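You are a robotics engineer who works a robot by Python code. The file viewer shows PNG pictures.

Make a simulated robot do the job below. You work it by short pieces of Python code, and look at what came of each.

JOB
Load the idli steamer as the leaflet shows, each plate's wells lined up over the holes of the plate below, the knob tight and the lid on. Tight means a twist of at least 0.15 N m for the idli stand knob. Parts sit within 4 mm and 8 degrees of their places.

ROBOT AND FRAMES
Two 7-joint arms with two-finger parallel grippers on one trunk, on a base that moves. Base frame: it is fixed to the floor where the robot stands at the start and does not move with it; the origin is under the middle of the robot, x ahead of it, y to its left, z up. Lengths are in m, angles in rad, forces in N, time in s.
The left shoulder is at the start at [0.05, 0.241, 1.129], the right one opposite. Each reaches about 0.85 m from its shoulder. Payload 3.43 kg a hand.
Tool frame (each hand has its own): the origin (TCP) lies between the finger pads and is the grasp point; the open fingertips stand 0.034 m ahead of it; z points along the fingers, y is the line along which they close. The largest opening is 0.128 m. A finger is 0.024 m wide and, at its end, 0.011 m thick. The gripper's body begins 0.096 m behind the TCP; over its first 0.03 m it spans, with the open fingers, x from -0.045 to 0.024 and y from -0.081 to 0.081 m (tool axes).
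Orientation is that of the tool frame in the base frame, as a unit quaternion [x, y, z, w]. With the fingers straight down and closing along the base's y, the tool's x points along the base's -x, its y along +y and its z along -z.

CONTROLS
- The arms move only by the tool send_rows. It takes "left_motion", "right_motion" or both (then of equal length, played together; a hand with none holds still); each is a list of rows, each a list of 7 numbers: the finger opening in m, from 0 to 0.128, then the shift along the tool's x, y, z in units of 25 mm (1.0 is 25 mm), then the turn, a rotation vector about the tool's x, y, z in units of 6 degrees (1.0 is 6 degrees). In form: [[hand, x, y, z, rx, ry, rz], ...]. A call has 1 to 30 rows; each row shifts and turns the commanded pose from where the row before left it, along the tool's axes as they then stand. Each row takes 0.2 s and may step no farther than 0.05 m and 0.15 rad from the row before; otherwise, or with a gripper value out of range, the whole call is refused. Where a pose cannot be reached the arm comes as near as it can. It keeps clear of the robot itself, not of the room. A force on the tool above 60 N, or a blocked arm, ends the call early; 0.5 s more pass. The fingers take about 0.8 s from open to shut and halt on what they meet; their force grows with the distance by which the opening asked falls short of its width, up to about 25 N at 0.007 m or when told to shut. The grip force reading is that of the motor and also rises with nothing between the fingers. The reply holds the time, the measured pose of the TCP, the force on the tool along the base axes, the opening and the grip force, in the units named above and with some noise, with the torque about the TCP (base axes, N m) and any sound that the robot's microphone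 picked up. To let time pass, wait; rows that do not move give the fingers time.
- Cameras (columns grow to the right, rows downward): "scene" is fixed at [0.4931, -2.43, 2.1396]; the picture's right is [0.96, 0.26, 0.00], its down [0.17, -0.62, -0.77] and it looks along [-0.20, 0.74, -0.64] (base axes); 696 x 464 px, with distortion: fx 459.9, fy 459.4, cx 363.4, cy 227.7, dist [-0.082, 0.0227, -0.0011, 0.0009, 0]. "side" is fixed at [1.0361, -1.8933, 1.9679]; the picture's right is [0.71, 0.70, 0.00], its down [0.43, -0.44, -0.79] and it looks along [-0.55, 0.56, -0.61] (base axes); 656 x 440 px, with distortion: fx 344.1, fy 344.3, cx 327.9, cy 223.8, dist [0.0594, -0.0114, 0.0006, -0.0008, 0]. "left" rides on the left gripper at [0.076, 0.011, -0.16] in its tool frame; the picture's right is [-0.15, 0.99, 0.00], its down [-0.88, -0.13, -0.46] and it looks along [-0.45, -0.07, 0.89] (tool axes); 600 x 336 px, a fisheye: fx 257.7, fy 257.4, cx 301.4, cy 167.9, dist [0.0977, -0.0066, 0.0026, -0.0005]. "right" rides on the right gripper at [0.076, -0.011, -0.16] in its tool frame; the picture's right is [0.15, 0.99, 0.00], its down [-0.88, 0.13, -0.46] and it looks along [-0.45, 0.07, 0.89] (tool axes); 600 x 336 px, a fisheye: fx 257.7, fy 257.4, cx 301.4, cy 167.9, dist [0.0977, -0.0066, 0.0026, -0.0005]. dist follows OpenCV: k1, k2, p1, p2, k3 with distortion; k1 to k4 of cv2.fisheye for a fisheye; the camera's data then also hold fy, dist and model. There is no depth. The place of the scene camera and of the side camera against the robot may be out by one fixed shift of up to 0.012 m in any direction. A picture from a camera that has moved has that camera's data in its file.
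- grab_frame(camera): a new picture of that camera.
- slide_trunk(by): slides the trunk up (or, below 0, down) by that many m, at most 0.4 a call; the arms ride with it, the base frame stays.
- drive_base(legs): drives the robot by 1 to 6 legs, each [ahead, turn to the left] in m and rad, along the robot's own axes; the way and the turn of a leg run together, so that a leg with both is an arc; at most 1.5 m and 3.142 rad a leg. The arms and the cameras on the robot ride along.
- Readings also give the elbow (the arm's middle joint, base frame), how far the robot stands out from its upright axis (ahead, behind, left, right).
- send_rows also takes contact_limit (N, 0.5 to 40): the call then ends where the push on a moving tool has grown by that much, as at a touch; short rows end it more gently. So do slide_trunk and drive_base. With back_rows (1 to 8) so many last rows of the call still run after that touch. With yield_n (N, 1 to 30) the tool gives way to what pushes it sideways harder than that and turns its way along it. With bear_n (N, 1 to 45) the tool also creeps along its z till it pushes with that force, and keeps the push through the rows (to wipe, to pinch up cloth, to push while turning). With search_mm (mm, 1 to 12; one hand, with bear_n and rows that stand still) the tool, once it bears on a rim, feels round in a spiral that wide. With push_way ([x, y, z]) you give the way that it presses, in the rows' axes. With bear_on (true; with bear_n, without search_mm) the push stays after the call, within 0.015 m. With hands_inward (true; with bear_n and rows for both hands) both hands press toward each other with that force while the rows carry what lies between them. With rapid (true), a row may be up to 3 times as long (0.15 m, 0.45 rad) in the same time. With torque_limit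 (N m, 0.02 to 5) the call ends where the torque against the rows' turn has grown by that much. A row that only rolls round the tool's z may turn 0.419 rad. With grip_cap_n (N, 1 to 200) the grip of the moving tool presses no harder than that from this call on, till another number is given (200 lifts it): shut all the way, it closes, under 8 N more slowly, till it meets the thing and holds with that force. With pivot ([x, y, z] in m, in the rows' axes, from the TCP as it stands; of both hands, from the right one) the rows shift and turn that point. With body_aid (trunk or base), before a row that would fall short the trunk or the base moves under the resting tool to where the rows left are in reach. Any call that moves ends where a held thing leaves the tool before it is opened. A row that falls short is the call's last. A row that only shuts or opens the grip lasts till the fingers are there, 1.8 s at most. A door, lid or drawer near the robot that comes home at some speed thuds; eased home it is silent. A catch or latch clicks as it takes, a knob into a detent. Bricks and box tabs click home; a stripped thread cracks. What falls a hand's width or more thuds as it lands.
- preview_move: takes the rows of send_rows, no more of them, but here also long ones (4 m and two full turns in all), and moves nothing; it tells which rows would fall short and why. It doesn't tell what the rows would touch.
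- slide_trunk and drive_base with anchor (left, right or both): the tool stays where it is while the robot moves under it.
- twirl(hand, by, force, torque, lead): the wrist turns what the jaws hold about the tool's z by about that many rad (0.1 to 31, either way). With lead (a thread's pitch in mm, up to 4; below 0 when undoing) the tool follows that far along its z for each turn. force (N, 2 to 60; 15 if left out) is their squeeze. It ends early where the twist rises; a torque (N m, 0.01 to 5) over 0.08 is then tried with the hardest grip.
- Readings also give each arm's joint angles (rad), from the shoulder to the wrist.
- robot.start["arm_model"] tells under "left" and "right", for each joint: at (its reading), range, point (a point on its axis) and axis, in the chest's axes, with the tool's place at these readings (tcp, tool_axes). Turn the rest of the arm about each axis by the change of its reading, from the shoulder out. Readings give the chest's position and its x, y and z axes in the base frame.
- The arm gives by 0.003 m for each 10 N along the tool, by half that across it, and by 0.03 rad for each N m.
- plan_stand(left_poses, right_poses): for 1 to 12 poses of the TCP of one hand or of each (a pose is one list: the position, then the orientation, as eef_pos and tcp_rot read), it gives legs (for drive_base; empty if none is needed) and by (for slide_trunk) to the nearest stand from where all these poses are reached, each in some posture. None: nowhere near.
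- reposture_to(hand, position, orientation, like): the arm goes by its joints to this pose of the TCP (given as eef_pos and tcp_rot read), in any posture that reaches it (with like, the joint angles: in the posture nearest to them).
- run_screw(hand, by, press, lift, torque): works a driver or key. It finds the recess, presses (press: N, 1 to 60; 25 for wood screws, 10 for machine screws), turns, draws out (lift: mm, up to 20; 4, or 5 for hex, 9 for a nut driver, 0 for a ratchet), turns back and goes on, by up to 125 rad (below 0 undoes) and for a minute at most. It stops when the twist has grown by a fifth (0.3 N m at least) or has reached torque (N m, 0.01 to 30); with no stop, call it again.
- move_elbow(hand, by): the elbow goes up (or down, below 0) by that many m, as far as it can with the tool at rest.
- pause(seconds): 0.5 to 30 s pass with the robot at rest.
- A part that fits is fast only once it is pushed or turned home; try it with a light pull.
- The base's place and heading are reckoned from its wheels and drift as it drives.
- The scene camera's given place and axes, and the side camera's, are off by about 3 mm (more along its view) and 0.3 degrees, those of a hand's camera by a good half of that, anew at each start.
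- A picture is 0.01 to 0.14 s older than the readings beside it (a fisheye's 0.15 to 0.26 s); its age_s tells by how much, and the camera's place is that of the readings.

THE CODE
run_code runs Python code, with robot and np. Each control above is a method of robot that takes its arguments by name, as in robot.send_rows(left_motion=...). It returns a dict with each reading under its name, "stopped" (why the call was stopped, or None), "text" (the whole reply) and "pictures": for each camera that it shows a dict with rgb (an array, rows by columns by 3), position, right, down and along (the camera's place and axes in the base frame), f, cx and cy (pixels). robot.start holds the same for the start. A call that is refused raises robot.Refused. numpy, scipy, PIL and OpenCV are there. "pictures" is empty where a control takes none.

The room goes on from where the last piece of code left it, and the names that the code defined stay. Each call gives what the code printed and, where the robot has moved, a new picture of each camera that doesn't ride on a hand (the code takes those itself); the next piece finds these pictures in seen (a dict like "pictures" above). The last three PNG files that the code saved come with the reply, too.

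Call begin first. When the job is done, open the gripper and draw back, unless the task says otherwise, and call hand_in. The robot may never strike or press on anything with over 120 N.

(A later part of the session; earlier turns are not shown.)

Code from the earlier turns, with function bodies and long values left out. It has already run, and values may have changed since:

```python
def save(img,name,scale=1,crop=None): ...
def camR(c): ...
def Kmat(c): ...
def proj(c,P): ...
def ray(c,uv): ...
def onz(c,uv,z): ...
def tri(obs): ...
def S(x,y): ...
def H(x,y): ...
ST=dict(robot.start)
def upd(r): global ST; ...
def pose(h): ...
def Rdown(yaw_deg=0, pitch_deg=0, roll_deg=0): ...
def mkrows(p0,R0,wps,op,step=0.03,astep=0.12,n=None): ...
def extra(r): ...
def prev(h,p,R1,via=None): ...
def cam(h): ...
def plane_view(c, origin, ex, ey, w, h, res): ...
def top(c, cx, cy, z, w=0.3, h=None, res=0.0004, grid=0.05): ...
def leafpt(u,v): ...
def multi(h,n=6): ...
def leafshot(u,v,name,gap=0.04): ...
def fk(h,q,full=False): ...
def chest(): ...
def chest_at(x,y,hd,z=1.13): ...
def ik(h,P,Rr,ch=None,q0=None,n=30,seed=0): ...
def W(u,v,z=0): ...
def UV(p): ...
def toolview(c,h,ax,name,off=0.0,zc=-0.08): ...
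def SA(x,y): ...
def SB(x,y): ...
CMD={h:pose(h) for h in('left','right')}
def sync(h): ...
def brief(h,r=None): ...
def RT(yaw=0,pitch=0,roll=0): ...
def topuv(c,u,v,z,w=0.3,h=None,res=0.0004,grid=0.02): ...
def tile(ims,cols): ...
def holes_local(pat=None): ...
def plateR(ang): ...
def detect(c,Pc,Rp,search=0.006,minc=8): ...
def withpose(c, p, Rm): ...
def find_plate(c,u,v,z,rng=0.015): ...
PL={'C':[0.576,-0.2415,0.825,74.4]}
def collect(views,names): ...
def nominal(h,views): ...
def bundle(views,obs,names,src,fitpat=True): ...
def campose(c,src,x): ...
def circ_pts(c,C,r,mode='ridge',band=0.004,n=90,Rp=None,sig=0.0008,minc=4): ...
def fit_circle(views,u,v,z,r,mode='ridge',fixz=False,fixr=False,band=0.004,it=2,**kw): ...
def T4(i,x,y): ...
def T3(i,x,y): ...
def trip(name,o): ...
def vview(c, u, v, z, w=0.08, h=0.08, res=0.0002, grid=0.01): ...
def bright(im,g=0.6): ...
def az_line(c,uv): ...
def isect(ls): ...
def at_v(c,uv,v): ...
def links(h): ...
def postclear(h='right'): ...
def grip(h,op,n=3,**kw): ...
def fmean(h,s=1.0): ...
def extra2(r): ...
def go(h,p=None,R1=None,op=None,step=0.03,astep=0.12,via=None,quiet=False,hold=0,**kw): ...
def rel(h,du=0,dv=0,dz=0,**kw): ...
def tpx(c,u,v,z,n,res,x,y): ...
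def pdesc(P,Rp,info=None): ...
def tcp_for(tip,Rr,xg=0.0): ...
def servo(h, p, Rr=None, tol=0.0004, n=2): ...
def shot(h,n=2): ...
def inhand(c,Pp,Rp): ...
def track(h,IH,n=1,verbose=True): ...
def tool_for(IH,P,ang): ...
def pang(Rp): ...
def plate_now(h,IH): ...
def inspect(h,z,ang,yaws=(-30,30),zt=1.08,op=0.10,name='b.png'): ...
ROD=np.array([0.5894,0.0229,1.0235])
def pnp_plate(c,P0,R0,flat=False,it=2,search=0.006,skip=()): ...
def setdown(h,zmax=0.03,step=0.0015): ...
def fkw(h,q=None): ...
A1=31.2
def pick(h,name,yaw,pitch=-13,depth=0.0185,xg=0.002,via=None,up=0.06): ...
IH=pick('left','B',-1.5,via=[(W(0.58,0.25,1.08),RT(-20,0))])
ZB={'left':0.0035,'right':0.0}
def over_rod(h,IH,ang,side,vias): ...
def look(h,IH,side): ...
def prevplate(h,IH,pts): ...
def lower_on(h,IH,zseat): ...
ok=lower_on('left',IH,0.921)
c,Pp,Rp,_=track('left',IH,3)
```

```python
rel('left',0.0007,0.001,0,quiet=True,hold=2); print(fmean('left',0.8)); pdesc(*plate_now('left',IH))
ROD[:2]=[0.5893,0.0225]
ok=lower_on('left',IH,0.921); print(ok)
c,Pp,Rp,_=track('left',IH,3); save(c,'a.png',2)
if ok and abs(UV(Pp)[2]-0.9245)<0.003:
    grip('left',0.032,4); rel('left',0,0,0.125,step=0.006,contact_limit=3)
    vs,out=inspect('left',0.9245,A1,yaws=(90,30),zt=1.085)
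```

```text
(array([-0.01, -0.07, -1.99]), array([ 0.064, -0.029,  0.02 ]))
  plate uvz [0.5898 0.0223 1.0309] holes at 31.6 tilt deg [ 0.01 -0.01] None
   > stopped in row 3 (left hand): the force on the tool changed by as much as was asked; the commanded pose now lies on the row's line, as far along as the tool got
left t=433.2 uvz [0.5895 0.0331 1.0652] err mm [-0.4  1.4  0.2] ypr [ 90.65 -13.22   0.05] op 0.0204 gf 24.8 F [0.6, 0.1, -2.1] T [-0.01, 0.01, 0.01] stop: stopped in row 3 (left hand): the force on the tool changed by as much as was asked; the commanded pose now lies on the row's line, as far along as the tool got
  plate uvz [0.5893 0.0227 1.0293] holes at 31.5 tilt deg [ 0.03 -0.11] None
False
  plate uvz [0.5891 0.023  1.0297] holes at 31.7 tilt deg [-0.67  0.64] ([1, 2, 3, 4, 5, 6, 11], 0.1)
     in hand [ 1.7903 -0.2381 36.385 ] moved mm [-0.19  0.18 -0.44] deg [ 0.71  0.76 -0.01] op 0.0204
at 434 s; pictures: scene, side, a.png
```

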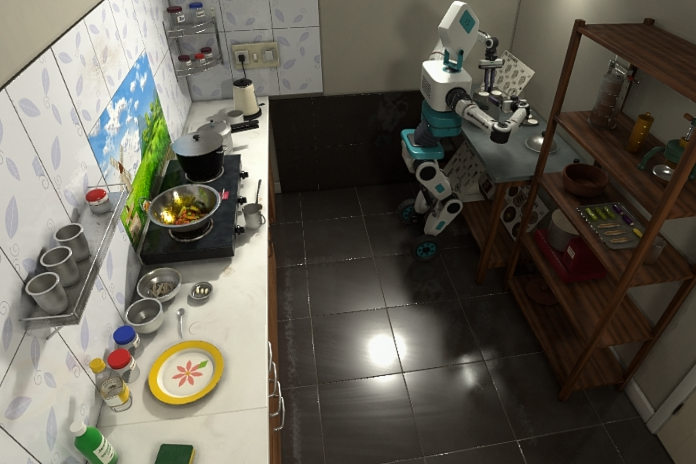

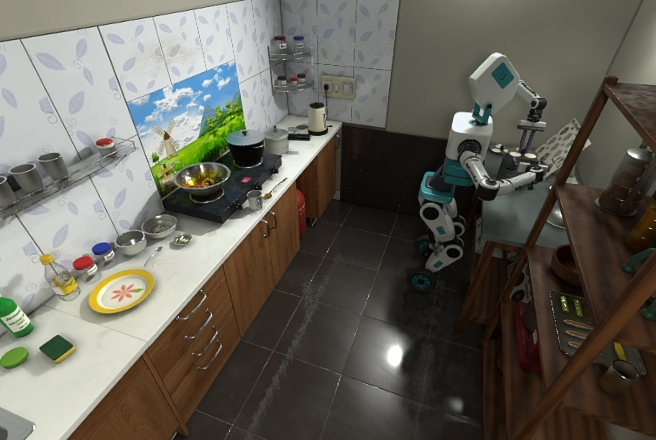

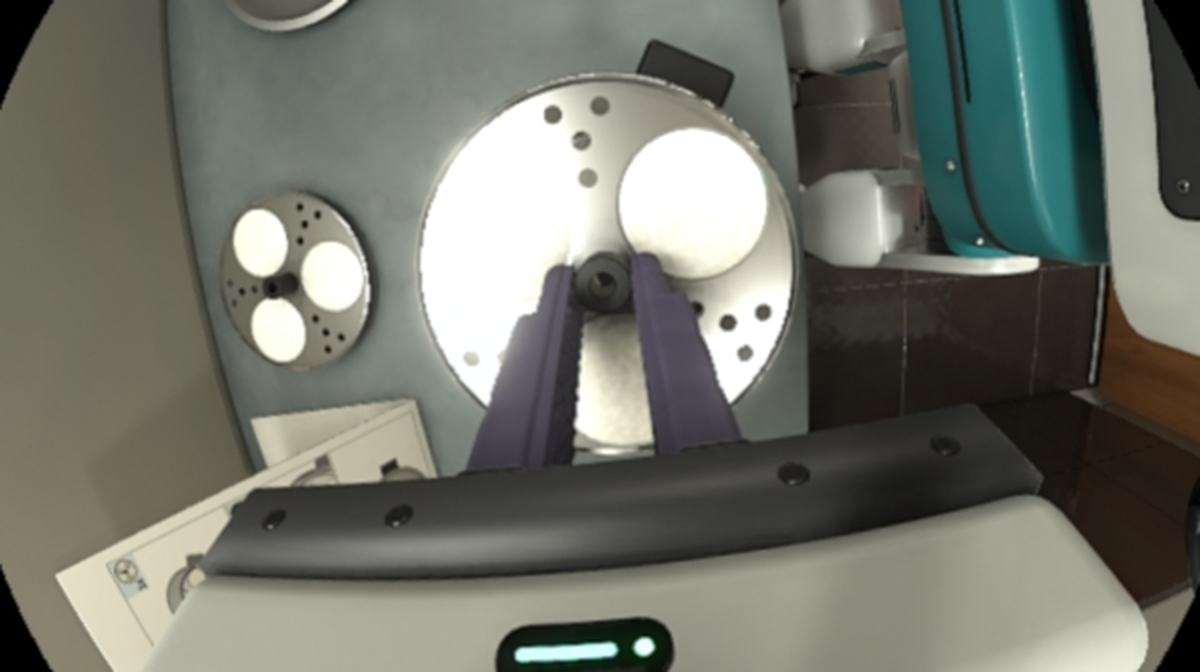

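```python
def feel_down(h,total,w=1.9,step=0.0005,maxn=40,fz=4.0,verbose=True):
    done=0
    for i in range(maxn):
        r=upd(robot.pause(seconds=0.6)); F=UV(r[h+'_mean force']); up=F[2]+w; lat=F[:2]; n=np.linalg.norm(lat)
        if verbose: print('   F',np.round(F,2),'fk',UV(fkw(h)[0]))
        if done>=total and n<0.7: return True
        if up>fz and n<0.7: return False
        d=lat/n*min(0.0004,0.00015*n+0.0001) if n>0.55 else np.zeros(2)
        dz=step if (up<1.5 and n<1.5 and done<total) or (n<0.7 and up<=fz) else 0
        rel(h,d[0],d[1],-dz,quiet=True,hold=1); done+=dz
    return False
print(feel_down('left',0.005,maxn=20)); pdesc(*plate_now('left',IH))
```

```text
F [ 0.19  0.24 -1.92] fk [0.5888 0.0331 1.0647]
   F [-0.79  0.61 -0.76] fk [0.59   0.0329 1.0652]
   F [-0.28  1.37 -0.14] fk [0.59   0.0328 1.0648]
   F [-0.33  1.48 -0.67] fk [0.59   0.0328 1.0648]
   F [-0.2  -0.04 -1.97] fk [0.59   0.0337 1.0637]
   F [-0.19  0.19 -1.67] fk [0.5889 0.0343 1.0641]
   F [ 0.02  0.07 -1.96] fk [0.5892 0.034  1.0635]
   F [-0.03  0.19 -1.94] fk [0.5887 0.0334 1.0625]
   F [-0.09 -0.27 -1.45] fk [0.5893 0.0333 1.0625]
   F [-0.13 -0.14 -2.31] fk [0.5885 0.0338 1.0615]
   F [-0.11  0.24 -1.99] fk [0.5886 0.0334 1.0613]
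   F [ 0.01  0.05 -1.59] fk [0.5886 0.0334 1.0613]
   F [-0.27 -0.54 -1.7 ] fk [0.5886 0.0335 1.0598]
True
  plate uvz [0.5891 0.0231 1.0245] holes at 31.6 tilt deg [-0.05  0.06] None
at 448 s; pictures: scene, side
```

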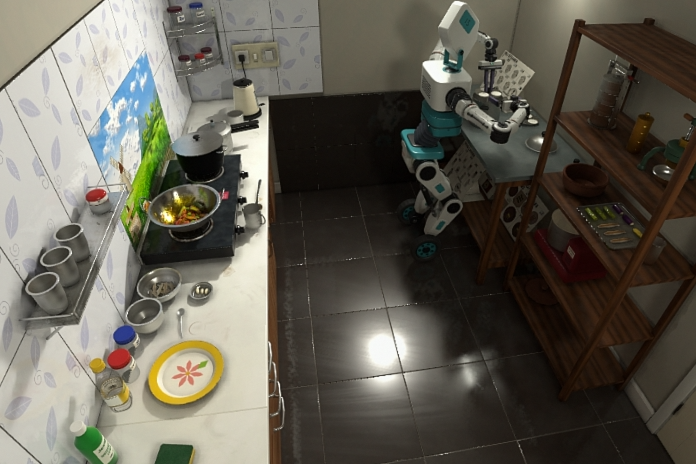

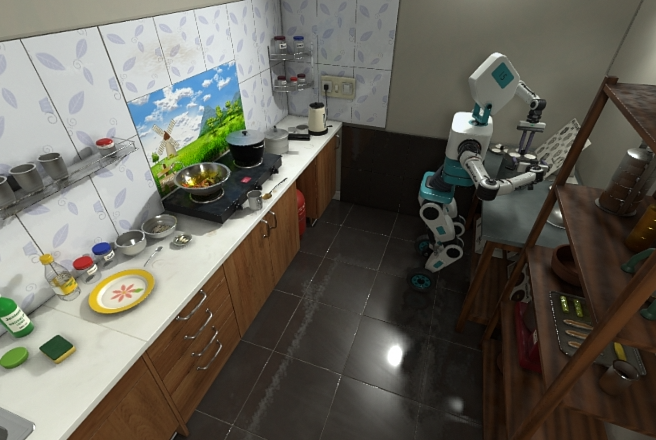

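```python
def lower_on(h,IH,zseat):
    zseat+=ZB[h]; ref=None
    for k in range(25):
        q=UV(plate_now(h,IH)[0]); d=q[2]-zseat-0.008
        if ref is None and q[2]<1.022+ZB[h]: ref=q[:2].copy()
        if ref is not None:
            e=q[:2]-ref
            if np.linalg.norm(e)>0.0009: rel(h,-e[0]*0.5,-e[1]*0.5,0,quiet=True,hold=1)
        if d<0.003: break
        r=rel(h,0,0,-min(d,0.018 if q[2]>1.0 else 0.025),step=0.0015 if q[2]>1.0 else 0.003,contact_limit=2.5,quiet=True); pdesc(*plate_now(h,IH))
        if r['stopped']:
            if not feel_down(h,0.003,maxn=20): return False
            ref=UV(plate_now(h,IH)[0])[:2] if UV(plate_now(h,IH)[0])[2]<1.024+ZB[h] else None
    ok=setdown(h,0.02); pdesc(*plate_now(h,IH)); return ok
ROD[:2]=[0.5892,0.0233]
ok=lower_on('left',IH,0.921); print(ok)
c,Pp,Rp,_=track('left',IH,3); save(c,'a.png',2)
if ok and abs(UV(Pp)[2]-0.9245)<0.003:
    grip('left',0.032,4); rel('left',0,0,0.125,step=0.006,contact_limit=3)
    vs,out=inspect('left',0.9245,A1,yaws=(90,30),zt=1.085)
```

```text
plate uvz [0.5893 0.0212 1.0057] holes at 31.6 tilt deg [-0.12 -0.16] None
  plate uvz [0.5899 0.0224 0.9882] holes at 31.5 tilt deg [-0.02 -0.06] None
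  plate uvz [0.5895 0.0221 0.9633] holes at 31.6 tilt deg [-0.12 -0.03] None
  plate uvz [0.589  0.0224 0.9378] holes at 31.6 tilt deg [-0.02 -0.04] None
  plate uvz [0.589  0.0225 0.9324] holes at 31.5 tilt deg [-0.04 -0.09] None
   > stopped in row 7 (left hand): the force on the tool changed by as much as was asked; the commanded pose now lies on the row's line, as far along as the tool got
left t=461.9 uvz [0.5892 0.0335 0.9613] err mm [ 0.3 -0.8 -0.1] ypr [ 90.64 -13.32  -0.01] op 0.0204 gf 24.9 F [-1.2, -0.2, -2.0] T [0.05, -0.01, -0.03] stop: stopped in row 7 (left hand): the force on the tool changed by as much as was asked; the commanded pose now lies on the row's line, as far along as the tool got
    [ 0.05 -0.15 -1.63] [ 0.045  0.002 -0.01 ] [0.5891 0.0329 0.9614]
    [ 0.03 -0.07 -1.35] [ 0.049  0.011 -0.01 ] [0.5895 0.0326 0.9615]
    [-0.41  0.08  0.31] [ 0.014 -0.017 -0.04 ] [0.5895 0.0326 0.9615]
  plate uvz [0.5902 0.0222 0.9261] holes at 31.6 tilt deg [-0.15  0.04] None
True
  plate uvz [0.5901 0.0224 0.927 ] holes at 31.6 tilt deg [-2.66 -0.75] ([1, 2, 3, 4, 5, 6, 7], 0.12)
     in hand [ 1.9697 -0.3792 35.9761] moved mm [-0.01  0.04 -0.84] deg [ 2.48 -0.75  0.46] op 0.0204
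left t=467.0 uvz [0.5894 0.0335 0.961 ] err mm [ 0.5 -0.8  0.4] ypr [ 90.63 -13.26  -0.11] op 0.0318 gf 0.4 F [-0.1, 0.4, 2.8] T [-0.02, 0.01, 0.03] stop: None
left t=472.4 uvz [0.5875 0.0321 1.0838] err mm [-1.4 -2.2 -1.8] ypr [ 90.63 -13.26  -0.11] op 0.0314 gf 0.0 F [0.2, -0.1, -1.3] T [0.0, 0.0, 0.0] stop: None
  plate uvz [0.5897 0.0203 0.9264] holes at 32.0 tilt deg [ 0.28 -0.72] ([0, 1, 4, 5, 7, 8, 9, 10, 11], 0.04)
   pot (array([0.5905, 0.0222, 0.999 , 0.0903]), 0.19, [79])
  plate uvz [0.5894 0.0204 0.9258] holes at 31.7 tilt deg [-0.43 -0.01] ([1, 4, 5, 6, 7, 8, 9, 10, 11], 0.08)
   pot (array([0.5904, 0.0223, 0.9981, 0.0903]), 0.19, [78])
at 477 s; pictures: scene, side, a.png, b.png
```

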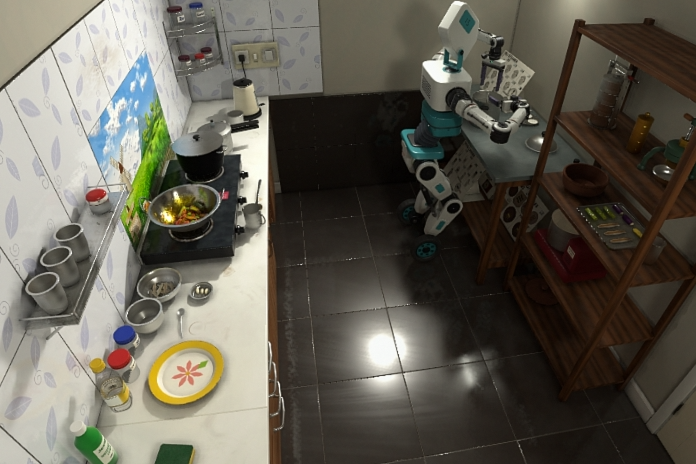

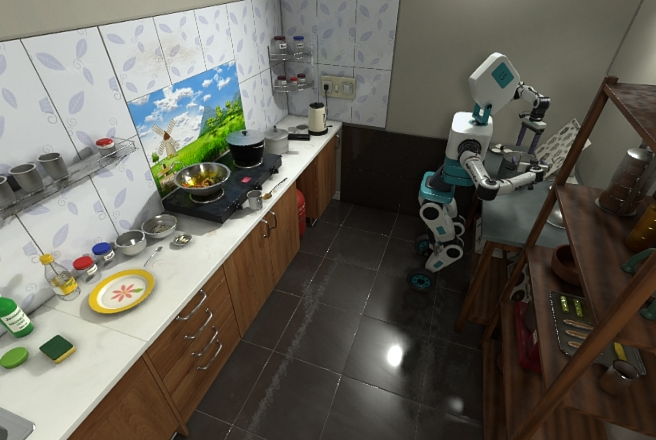

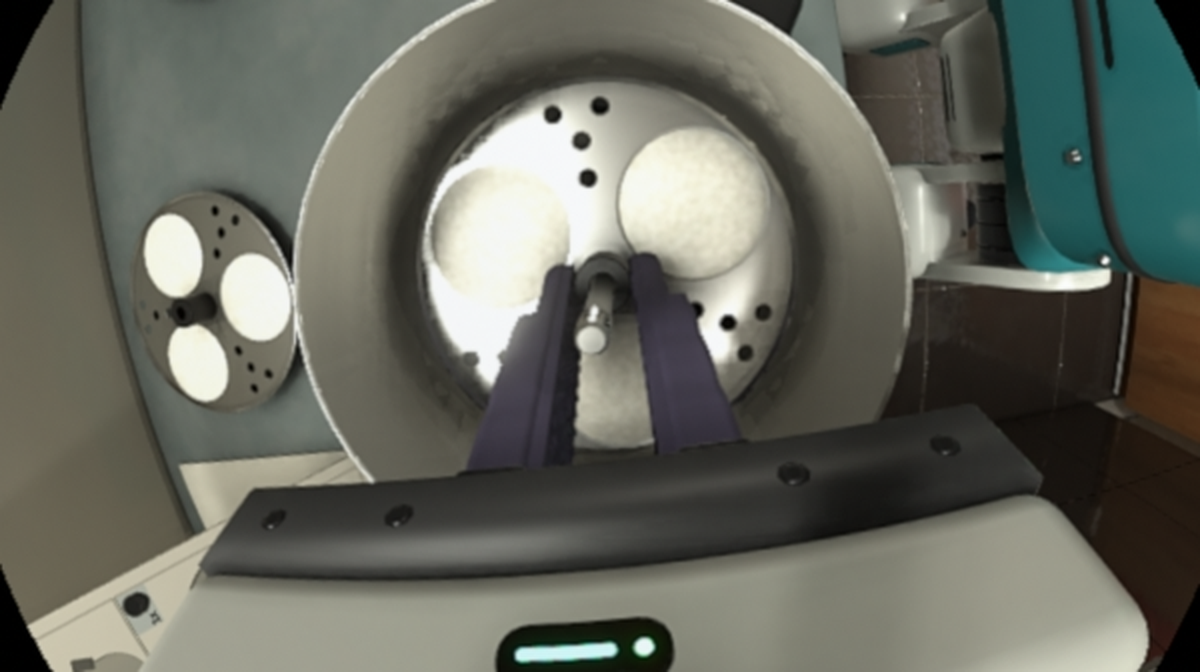

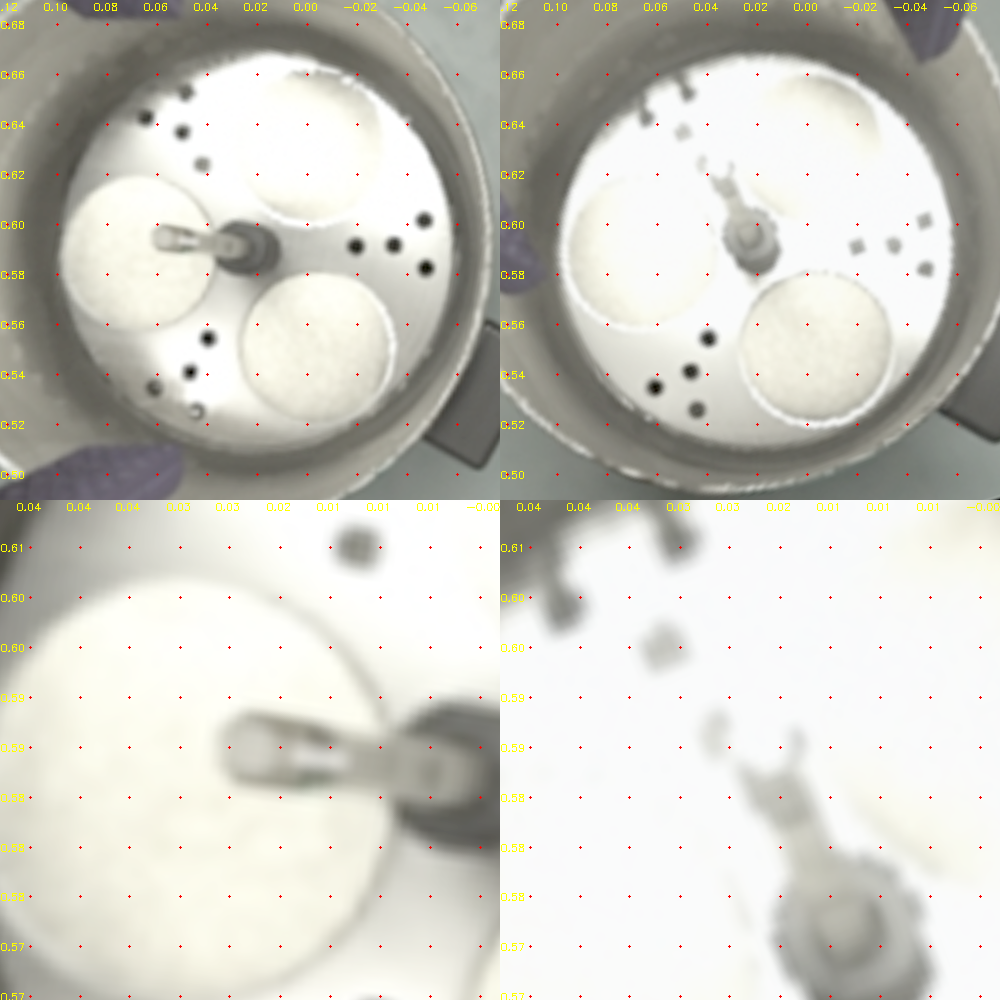

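```python
ROD[:2]=[0.5895,0.0217]; A2=91.5
IH=pick('left','A',-20.3,depth=0.0162,via=[(W(0.58,0.25,1.08),RT(0,0)),(W(0.56,0.45,1.0),RT(-20,-10))])
r=prevplate('left',IH,[(0.55,0.46,0.93,50),(0.58,0.25,1.066,80),(ROD[0],ROD[1],1.066,A2),(ROD[0],ROD[1],0.95,A2)])
```

```text
left t=480.9 uvz [0.5569 0.4846 0.9351] err mm [ 0.7 -2.9  0.3] ypr [-20.45 -12.87   0.01] op 0.1001 gf 0.1 F [-0.7, 0.7, -0.2] T [0.0, -0.01, 0.0] stop: None
  plate uvz [0.5469 0.4894 0.8365] holes at 40.2 tilt deg [-0.  0.] ([0, 1, 3, 4, 5, 6, 7, 8, 9, 10, 11], 0.06)
[array([0.2805, 0.1517, 1.1282]), array([0.3062, 0.4613, 1.1347]), array([0.6055, 0.4659, 1.1621])] [-0.773, 1.592, 0.864, 1.602, 1.517, -1.873, -0.319]
  fk err mm [ 0.11  0.34 -0.19]
left t=484.8 uvz [0.5552 0.4876 0.8745] err mm [-1.9 -2.  -0.4] ypr [-20.32 -12.98   0.14] op 0.0362 gf 0.0 F [0.5, 0.3, 0.7] T [-0.04, -0.02, -0.03] stop: None
  fk err mm [-0.42 -0.01 -0.3 ]
left t=487.8 uvz [0.5565 0.4855 0.8773] err mm [-1.5 -2.7  1.1] ypr [-20.32 -12.98   0.14] op 0.0205 gf 26.0 F [-0.4, -0.3, -0.2] T [0.01, -0.01, 0.01] stop: None
  plate uvz [0.5468 0.4894 0.8365] holes at 40.3 tilt deg [-0.16  0.03] ([1, 2, 3, 4, 5, 6, 7, 11], 0.05)
(array([ 0.13, -0.22, -1.6 ]), array([-0.013, -0.005,  0.01 ]))
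  plate uvz [0.5465 0.4893 0.8402] holes at 40.3 tilt deg [-0.26  0.14] ([1, 2, 3, 4, 5, 6, 7, 11], 0.04)
     in hand [ 1.3668 -0.3707 40.2281] moved mm [-0.    0.02  0.03] deg [-0.01 -0.04 -0.01] op 0.0205
  plate uvz [0.5475 0.4882 0.853 ] holes at 40.2 tilt deg [-0.16  0.14] ([1, 2, 3, 4, 5, 7, 11], 0.06)
     in hand [ 1.3124 -0.3837 40.2818] moved mm [-0.05 -0.01  0.05] deg [0.08 0.14 0.04] op 0.0205
every row is in reach
at 493 s; pictures: scene, side, a.png
```

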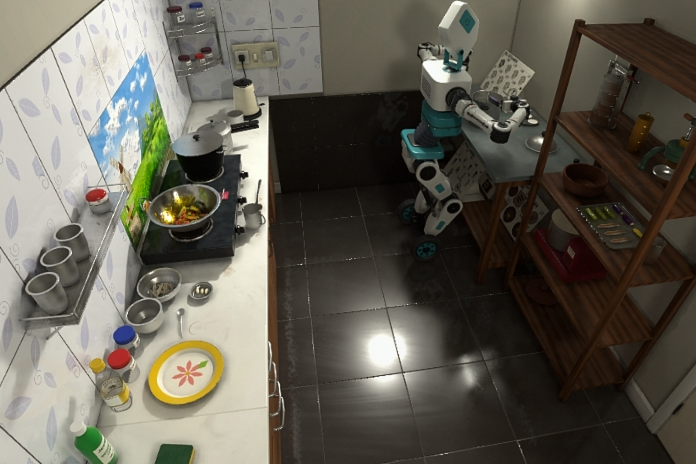

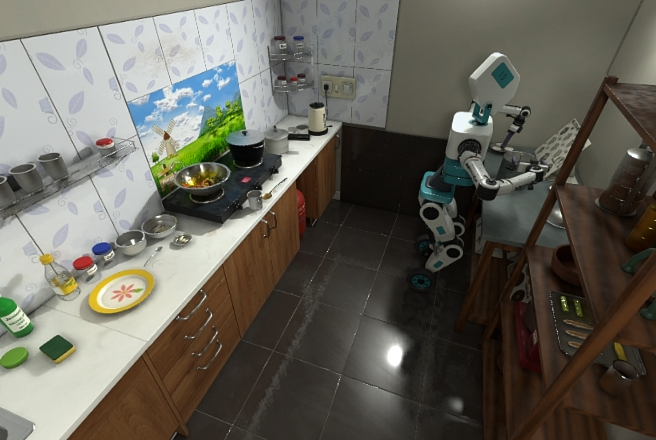

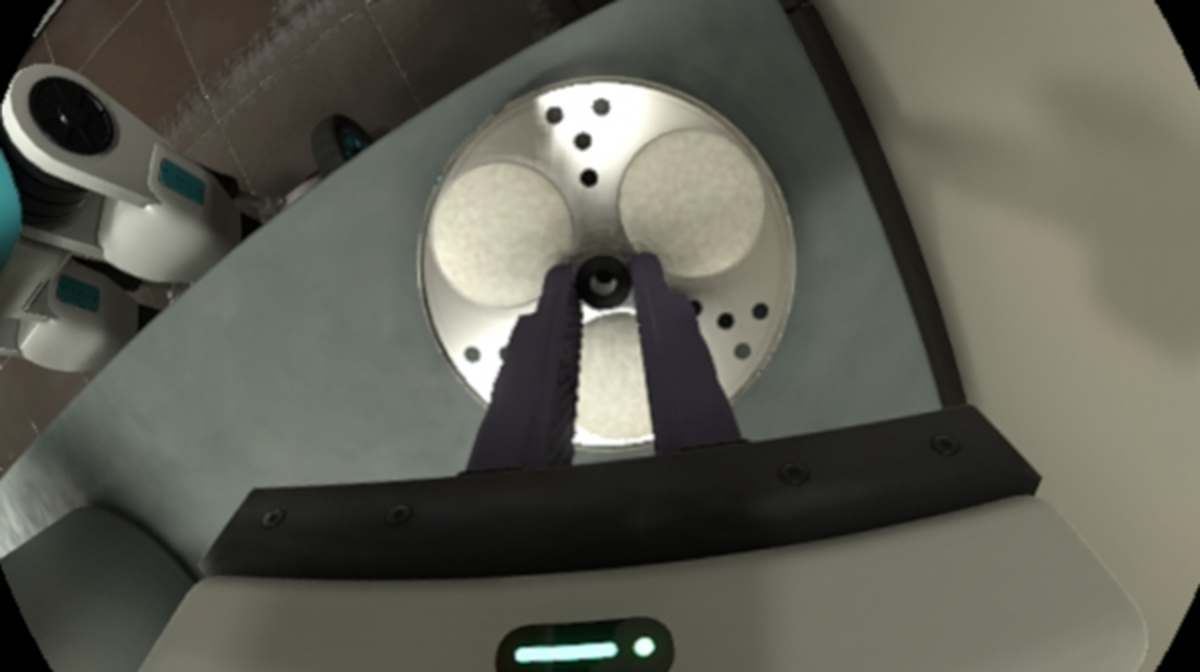

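```python
CMD['left']=fkw('left')
over_rod('left',IH,A2,'right',[(0.55,0.46,0.93,50),(0.58,0.25,1.066,80)]); print(ST['left_joint angles'])
```

```text
left t=494.3 uvz [0.5596 0.459  0.9687] err mm [-0.6  0.7 -0.3] ypr [-10.24 -13.42   0.07] op 0.0205 gf 24.7 F [0.2, 0.8, -1.5] T [0.03, 0.02, 0.02] stop: None
left t=498.8 uvz [0.5909 0.2555 1.105 ] err mm [1.2 1.9 0. ] ypr [ 19.49 -13.39  -0.03] op 0.0205 gf 24.8 F [0.0, 0.5, -1.8] T [0.06, -0.01, -0.01] stop: None
left t=502.5 uvz [0.6004 0.0294 1.1053] err mm [2.2 2.2 0.8] ypr [ 31.24 -13.25   0.26] op 0.0205 gf 25.3 F [-0.2, -0.4, -1.8] T [0.02, 0.0, 0.0] stop: None
left t=504.4 uvz [0.6001 0.0296 1.0804] err mm [1.8 2.4 1.9] ypr [ 31.22 -13.35   0.06] op 0.0205 gf 24.8 F [-1.4, -0.3, -2.0] T [0.03, -0.01, 0.02] stop: None
  fk err mm [ 0.01  0.28 -0.16]
  plate uvz [0.5895 0.0215 1.0395] holes at 91.7 tilt deg [-0.66  0.27] ([1, 2, 3, 6, 7, 11], 0.07)
     in hand [ 1.0381 -0.3642 40.3983] moved mm [-0.27  0.02  0.12] deg [ 0.6  -0.74  0.15] op 0.0205
  plate uvz [0.5893 0.0213 1.0397] holes at 91.7 tilt deg [0.3  0.12] None
[-0.845, 2.548, 1.218, 1.772, 2.393, -1.545, 1.606]
at 507 s; pictures: scene, side, a.png, b.png
```

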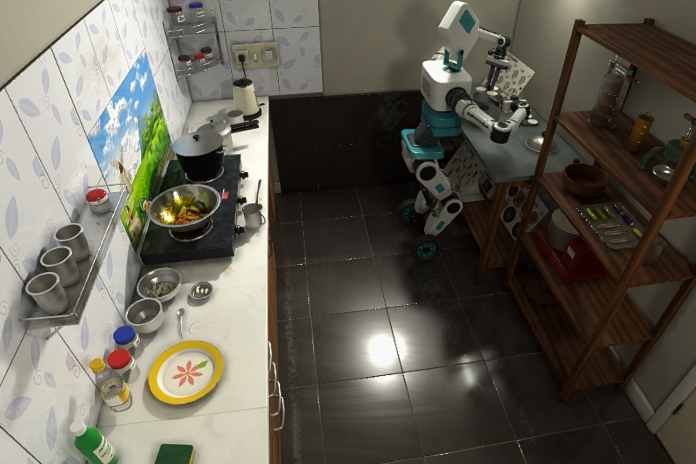

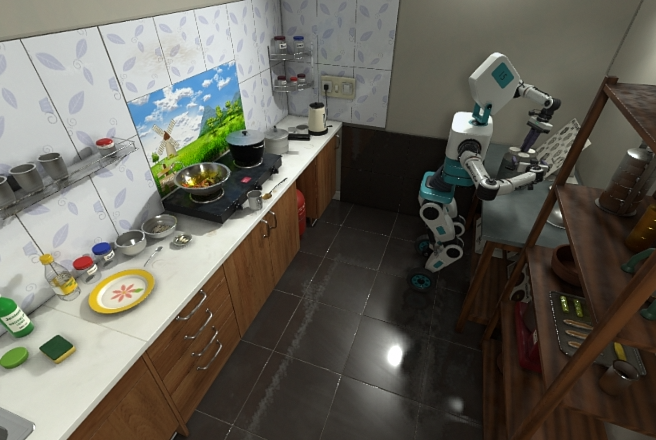

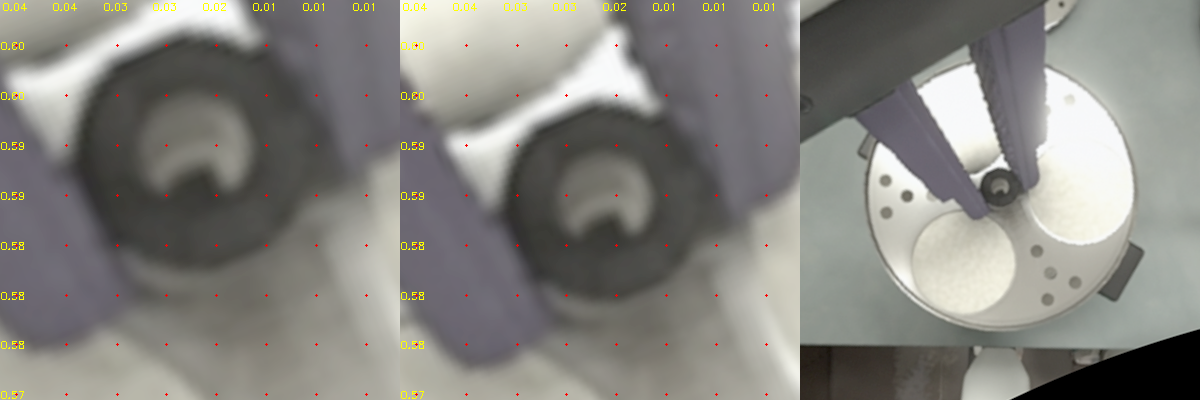

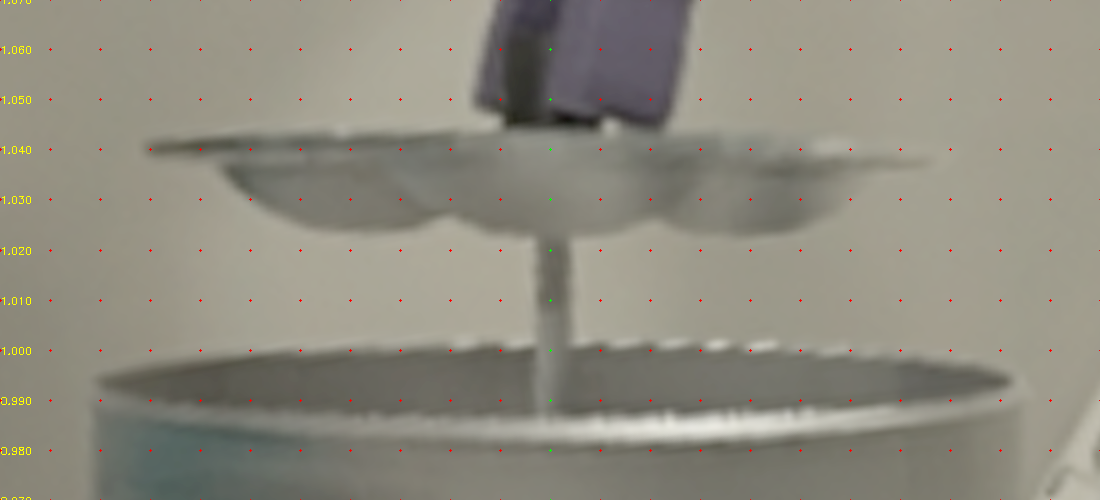

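```python
rel('left',0.0,0.0008,0,quiet=True)
ok=lower_on('left',IH,0.9525); print(ok)
c,Pp,Rp,_=track('left',IH,3); save(c,'a.png',2)
if ok and abs(UV(plate_now('left',IH)[0])[2]-0.956)<0.003:
    grip('left',0.030,4); rel('left',0,0,0.095,step=0.006,contact_limit=3)
    vs,out=inspect('left',0.956,A2,yaws=(30,90),zt=1.085)
```

```text
plate uvz [0.5902 0.0215 1.021 ] holes at 91.8 tilt deg [0.18 0.31] None
  plate uvz [0.589  0.0223 1.0032] holes at 91.7 tilt deg [0.03 0.13] None
   > stopped in row 11 (left hand): the force on the tool changed by as much as was asked; the commanded pose now lies on the row's line, as far along as the tool got
  plate uvz [0.5893 0.0209 0.9892] holes at 91.8 tilt deg [0.19 0.23] None
   F [ 0.29  0.28 -1.68] fk [0.5979 0.027  1.0281]
   F [ 0.04 -0.06 -2.21] fk [0.5979 0.027  1.0281]
   F [ 1.81 -0.13 -1.3 ] fk [0.5975 0.0268 1.028 ]
   F [ 0.54 -0.08 -2.03] fk [0.5974 0.0269 1.0265]
   F [ 1.02  1.39 -1.66] fk [0.598  0.0259 1.0266]
   F [ 0.11  0.16 -1.83] fk [0.598  0.0269 1.0257]
   F [ 0.29 -0.33 -1.77] fk [0.598  0.0264 1.0255]
   F [ 0.29  0.06 -1.79] fk [0.5977 0.0267 1.0244]
   F [-0.4   0.07 -1.98] fk [0.5981 0.0269 1.0243]
  plate uvz [0.5893 0.021  0.9651] holes at 91.8 tilt deg [0.13 0.22] None
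   > stopped in row 8 (left hand): the force on the tool changed by as much as was asked; the commanded pose now lies on the row's line, as far along as the tool got
left t=529.5 uvz [0.5985 0.0269 0.994 ] err mm [ 0.   0.9 -0.1] ypr [ 31.22 -13.35   0.06] op 0.0205 gf 25.6 F [-0.2, -0.4, -1.3] T [0.04, 0.0, -0.01] stop: stopped in row 8 (left hand): the force on the tool changed by as much as was asked; the commanded pose now lies on the row's line, as far along as the tool got
    [-0.17 -0.18 -1.82] [ 0.    0.   -0.01] [0.598  0.0266 0.9942]
    [ 0.48  0.12 -1.44] [ 0.014 -0.017 -0.02 ] [0.5985 0.0266 0.9941]
    [-0.01  0.67  0.09] [ 0.041 -0.008  0.02 ] [0.5989 0.0266 0.9942]
  plate uvz [0.59   0.0209 0.9553] holes at 91.8 tilt deg [0.2  0.22] None
True
  plate uvz [0.59   0.0208 0.9555] holes at 91.8 tilt deg [-1.45 -0.78] ([1, 3, 4, 5, 6, 7, 11], 0.11)
     in hand [ 1.4075 -0.4492 40.1142] moved mm [ 0.1  -0.07 -0.17] deg [ 0.01 -1.93 -0.06] op 0.0205
left t=534.8 uvz [0.598  0.0281 0.9927] err mm [-0.5  2.1 -0.6] ypr [ 31.22 -13.35   0.06] op 0.0293 gf 0.2 F [0.5, 1.0, -0.3] T [-0.02, -0.01, -0.06] stop: None
left t=539.0 uvz [0.598  0.0268 1.0877] err mm [-0.5  0.8 -0.6] ypr [ 31.22 -13.35   0.06] op 0.0293 gf 0.1 F [-1.2, -0.3, -0.6] T [0.05, -0.03, 0.0] stop: None
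  plate uvz [0.5889 0.0207 0.9559] holes at 91.8 tilt deg [0.18 0.81] ([0, 1, 4, 5, 6, 7, 9, 10, 11], 0.1)
   pot (array([0.5904, 0.0229, 0.9976, 0.0903]), 0.19, [79])
  plate uvz [0.5887 0.0209 0.9541] holes at 91.7 tilt deg [-0.18  0.1 ] ([0, 1, 2, 3, 4, 5, 6, 7, 8, 9, 11], 0.07)
   pot (array([0.5902, 0.023 , 0.9971, 0.0903]), 0.19, [79])
at 543 s; pictures: scene, side, a.png, b.png
```

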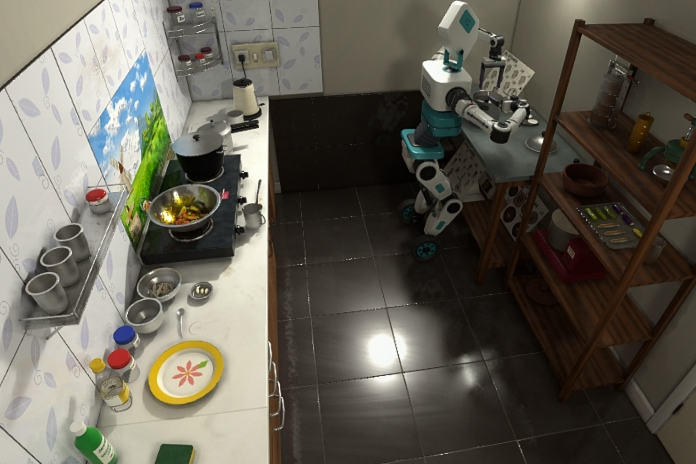

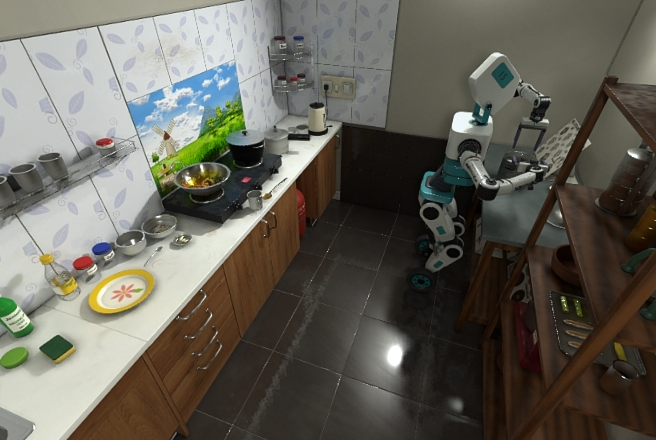

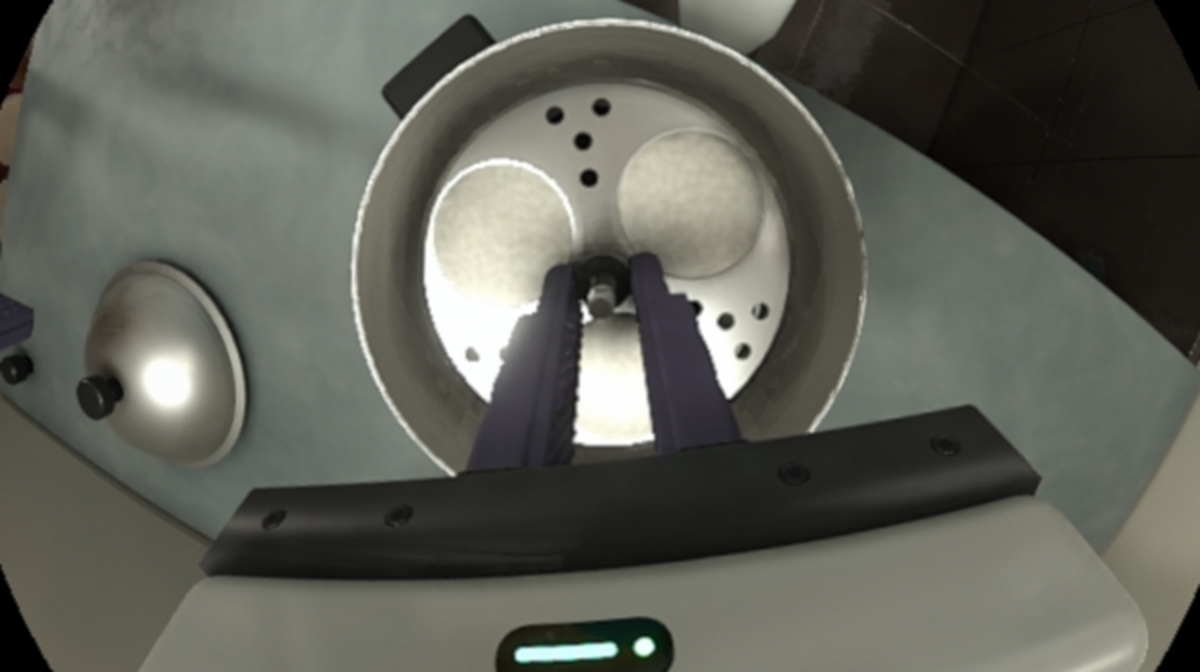

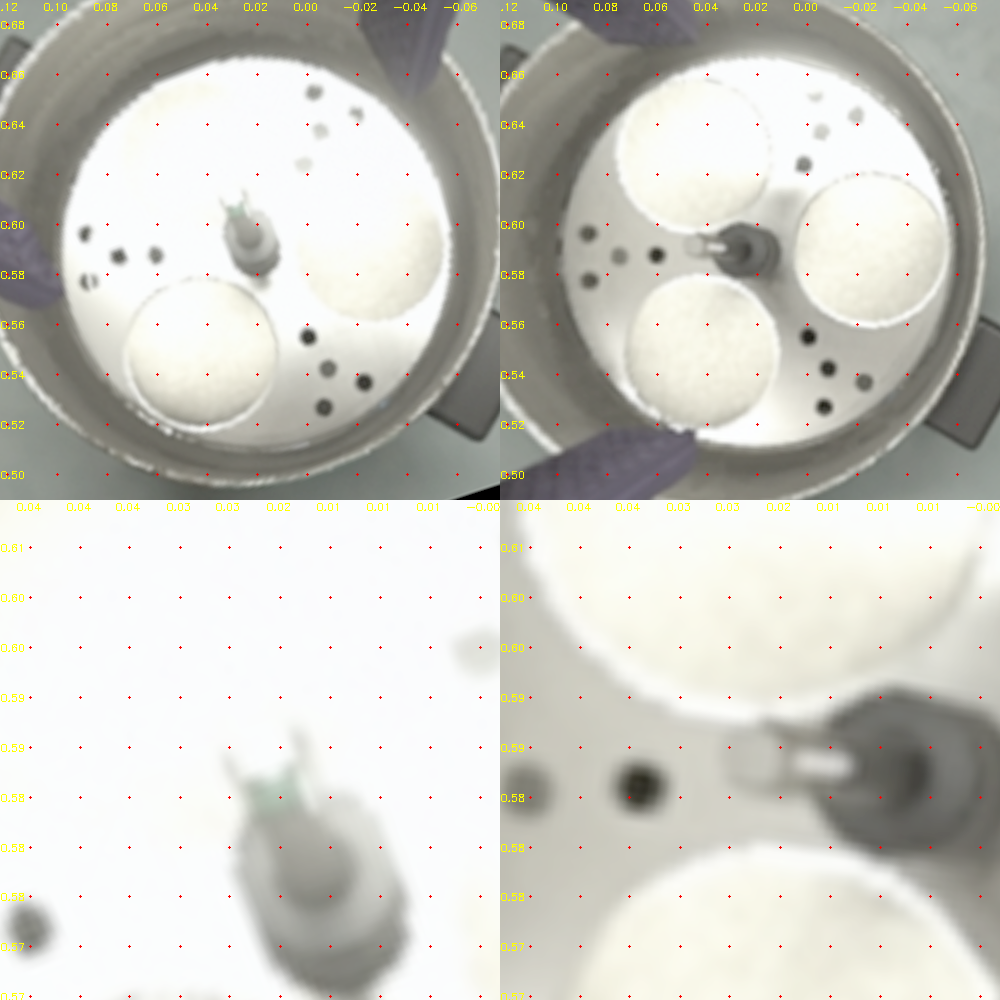

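```python
go('left',W(0.58,0.24,1.11),RT(-20,10),op=0.128)
go('left',W(0.59,0.225,1.075),RT(-90,80),via=[(W(0.58,0.26,1.12),RT(-60,40))])
go('right',W(0.59,-0.18,1.11),RT(60,20))
CMD['right']=fkw('right')
vs,out=inspect('right',0.9525,A2,yaws=(90,30,-30),zt=1.085)
Rg=RT(28.2,22); pg=tcp_for(W(PL['E'][0],PL['E'][1],0.8583-0.0165),Rg,0.003)
go('right',W(0.68,-0.13,1.08),RT(20,10))
prev('right',pg,Rg,via=[(W(0.78,-0.06,0.98),Rg),(pg+W(0,0,0.06),Rg)])
```

```text
left t=547.1 uvz [0.5795 0.2407 1.1117] err mm [-0.5  0.7  1.7] ypr [-19.66  10.11   0.14] op 0.1279 gf 0.0 F [-0.4, -0.9, -0.3] T [0.0, 0.04, 0.01] stop: None
left t=551.1 uvz [0.5898 0.2261 1.0756] err mm [-0.2  1.1  0.6] ypr [-89.47  80.    -0.07] op 0.1279 gf 0.1 F [0.2, -0.5, -0.1] T [-0.01, 0.0, -0.05] stop: None
right t=553.7 uvz [ 0.5901 -0.1783  1.1056] err mm [ 0.1  1.7 -4.4] ypr [59.81 19.57 -0.02] op 0.1278 gf 0.0 F [0.2, -0.1, -0.6] T [-0.03, 0.02, 0.01] stop: None
  plate uvz [0.5885 0.0205 0.9511] holes at 91.8 tilt deg [-1.09  0.04] ([0, 1, 2, 3, 4, 5, 6, 7, 8, 9, 11], 0.04)
   pot (array([0.5901, 0.0225, 0.9941, 0.0903]), 0.18, [80])
  plate uvz [0.5885 0.0203 0.952 ] holes at 92.0 tilt deg [-0.29  0.14] ([0, 1, 3, 4, 5, 6, 7, 8, 10], 0.07)
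   pot (array([0.5898, 0.0224, 0.9948, 0.0903]), 0.16, [80])
  plate uvz [0.5883 0.0211 0.9507] holes at 92.1 tilt deg [0.05 0.56] ([0, 1, 2, 4, 5, 6, 7, 9, 10, 11], 0.12)
   pot (array([0.5896, 0.0233, 0.9938, 0.0903]), 0.17, [80])
right t=563.5 uvz [ 0.6793 -0.1286  1.079 ] err mm [-0.7  1.4 -1. ] ypr [20.1  10.11  0.44] op 0.0995 gf 0.1 F [-0.5, 0.3, -0.8] T [-0.02, -0.03, 0.0] stop: None
every row is in reach
at 563 s; pictures: scene, side, b.png
```

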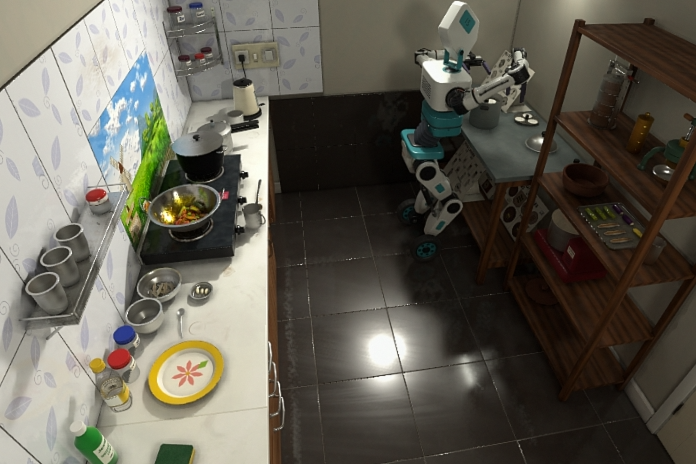

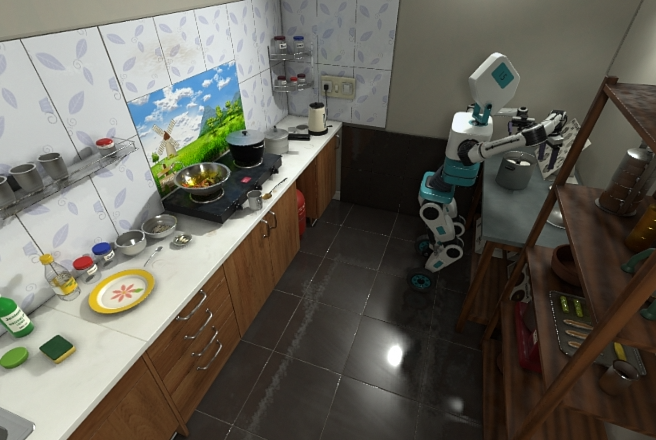

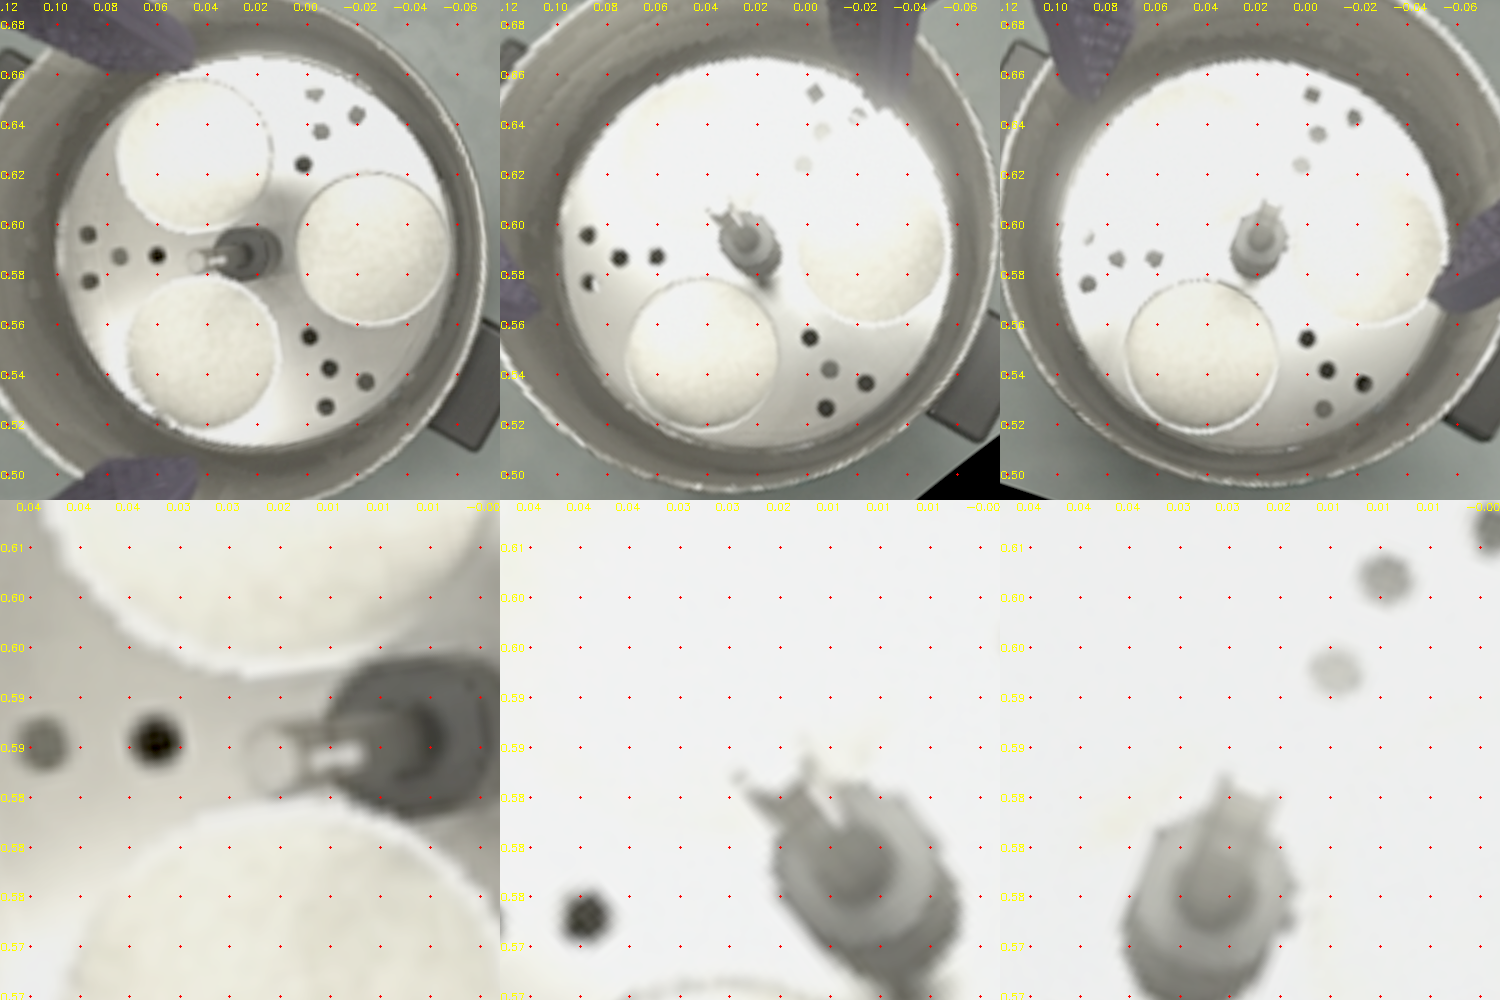

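```python
ROD[:2]=[0.5886,0.0210]; A1=31.8
IH=pick('right','E',28.2,pitch=22,depth=0.0170,xg=0.003,via=[(W(0.78,-0.06,0.98),Rg)])
r=prevplate('right',IH,[(0.82,-0.04,0.91,120),(0.68,-0.17,1.062,135),(ROD[0],ROD[1],1.062,A1+120),(ROD[0],ROD[1],0.98,A1+120)]); print(pang(plate_now('right',IH)[1]))
```

```text
right t=566.1 uvz [0.8656 0.0083 0.9382] err mm [0.1 2.  4.3] ypr [27.93 22.17  0.38] op 0.0995 gf 0.1 F [-0.5, 0.8, 0.4] T [0.0, -0.02, 0.02] stop: None
  plate uvz [0.8738 0.0113 0.833 ] holes at 118.8 tilt deg [0. 0.] ([0, 1, 2, 3, 4, 5, 6, 7, 8, 9, 10, 11], 0.12)
[array([ 0.2787, -0.3306,  1.1282]), array([ 0.5751, -0.2468,  1.1691]), array([ 0.7873, -0.0346,  1.1508])] [1.728, -0.215, -1.873, 0.675, 1.787, -1.126, 0.394]
  fk err mm [1.21 0.61 1.25]
right t=570.3 uvz [0.8621 0.0062 0.8734] err mm [-1.9  2.5  2.6] ypr [27.97 22.24  0.48] op 0.0359 gf 0.1 F [-0.8, 0.0, 0.5] T [0.01, -0.05, -0.03] stop: None
  fk err mm [-0.38  0.29 -0.04]
right t=573.3 uvz [0.8645 0.0074 0.8731] err mm [-1.   2.4  1.9] ypr [28.   22.29  0.31] op 0.0198 gf 24.8 F [-0.4, -0.4, -0.1] T [0.01, -0.05, -0.02] stop: None
  plate uvz [0.8746 0.0111 0.833 ] holes at 119.0 tilt deg [ 0.36 -0.25] ([0, 1, 2, 3, 4, 5, 6, 7], 0.06)
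(array([ 0.09,  0.01, -1.8 ]), array([ 0.008,  0.018, -0.02 ]))
  plate uvz [0.8756 0.013  0.8374] holes at 119.2 tilt deg [ 0.43 -0.46] ([0, 1, 2, 3, 4, 5, 6, 7], 0.06)
     in hand [ 5.306   0.0621 41.5382] moved mm [-0.03  0.02  0.11] deg [-0.08  0.02 -0.03] op 0.0198
  plate uvz [0.8748 0.013  0.8481] holes at 119.3 tilt deg [ 0.88 -0.35] ([0, 1, 2, 4, 5, 6, 7], 0.1)
     in hand [ 5.3639  0.0499 41.6259] moved mm [ 0.06 -0.01  0.09] deg [-0.14  0.31  0.04] op 0.0198
every row is in reach
119.26270879206244
at 579 s; pictures: scene, side, a.png
```

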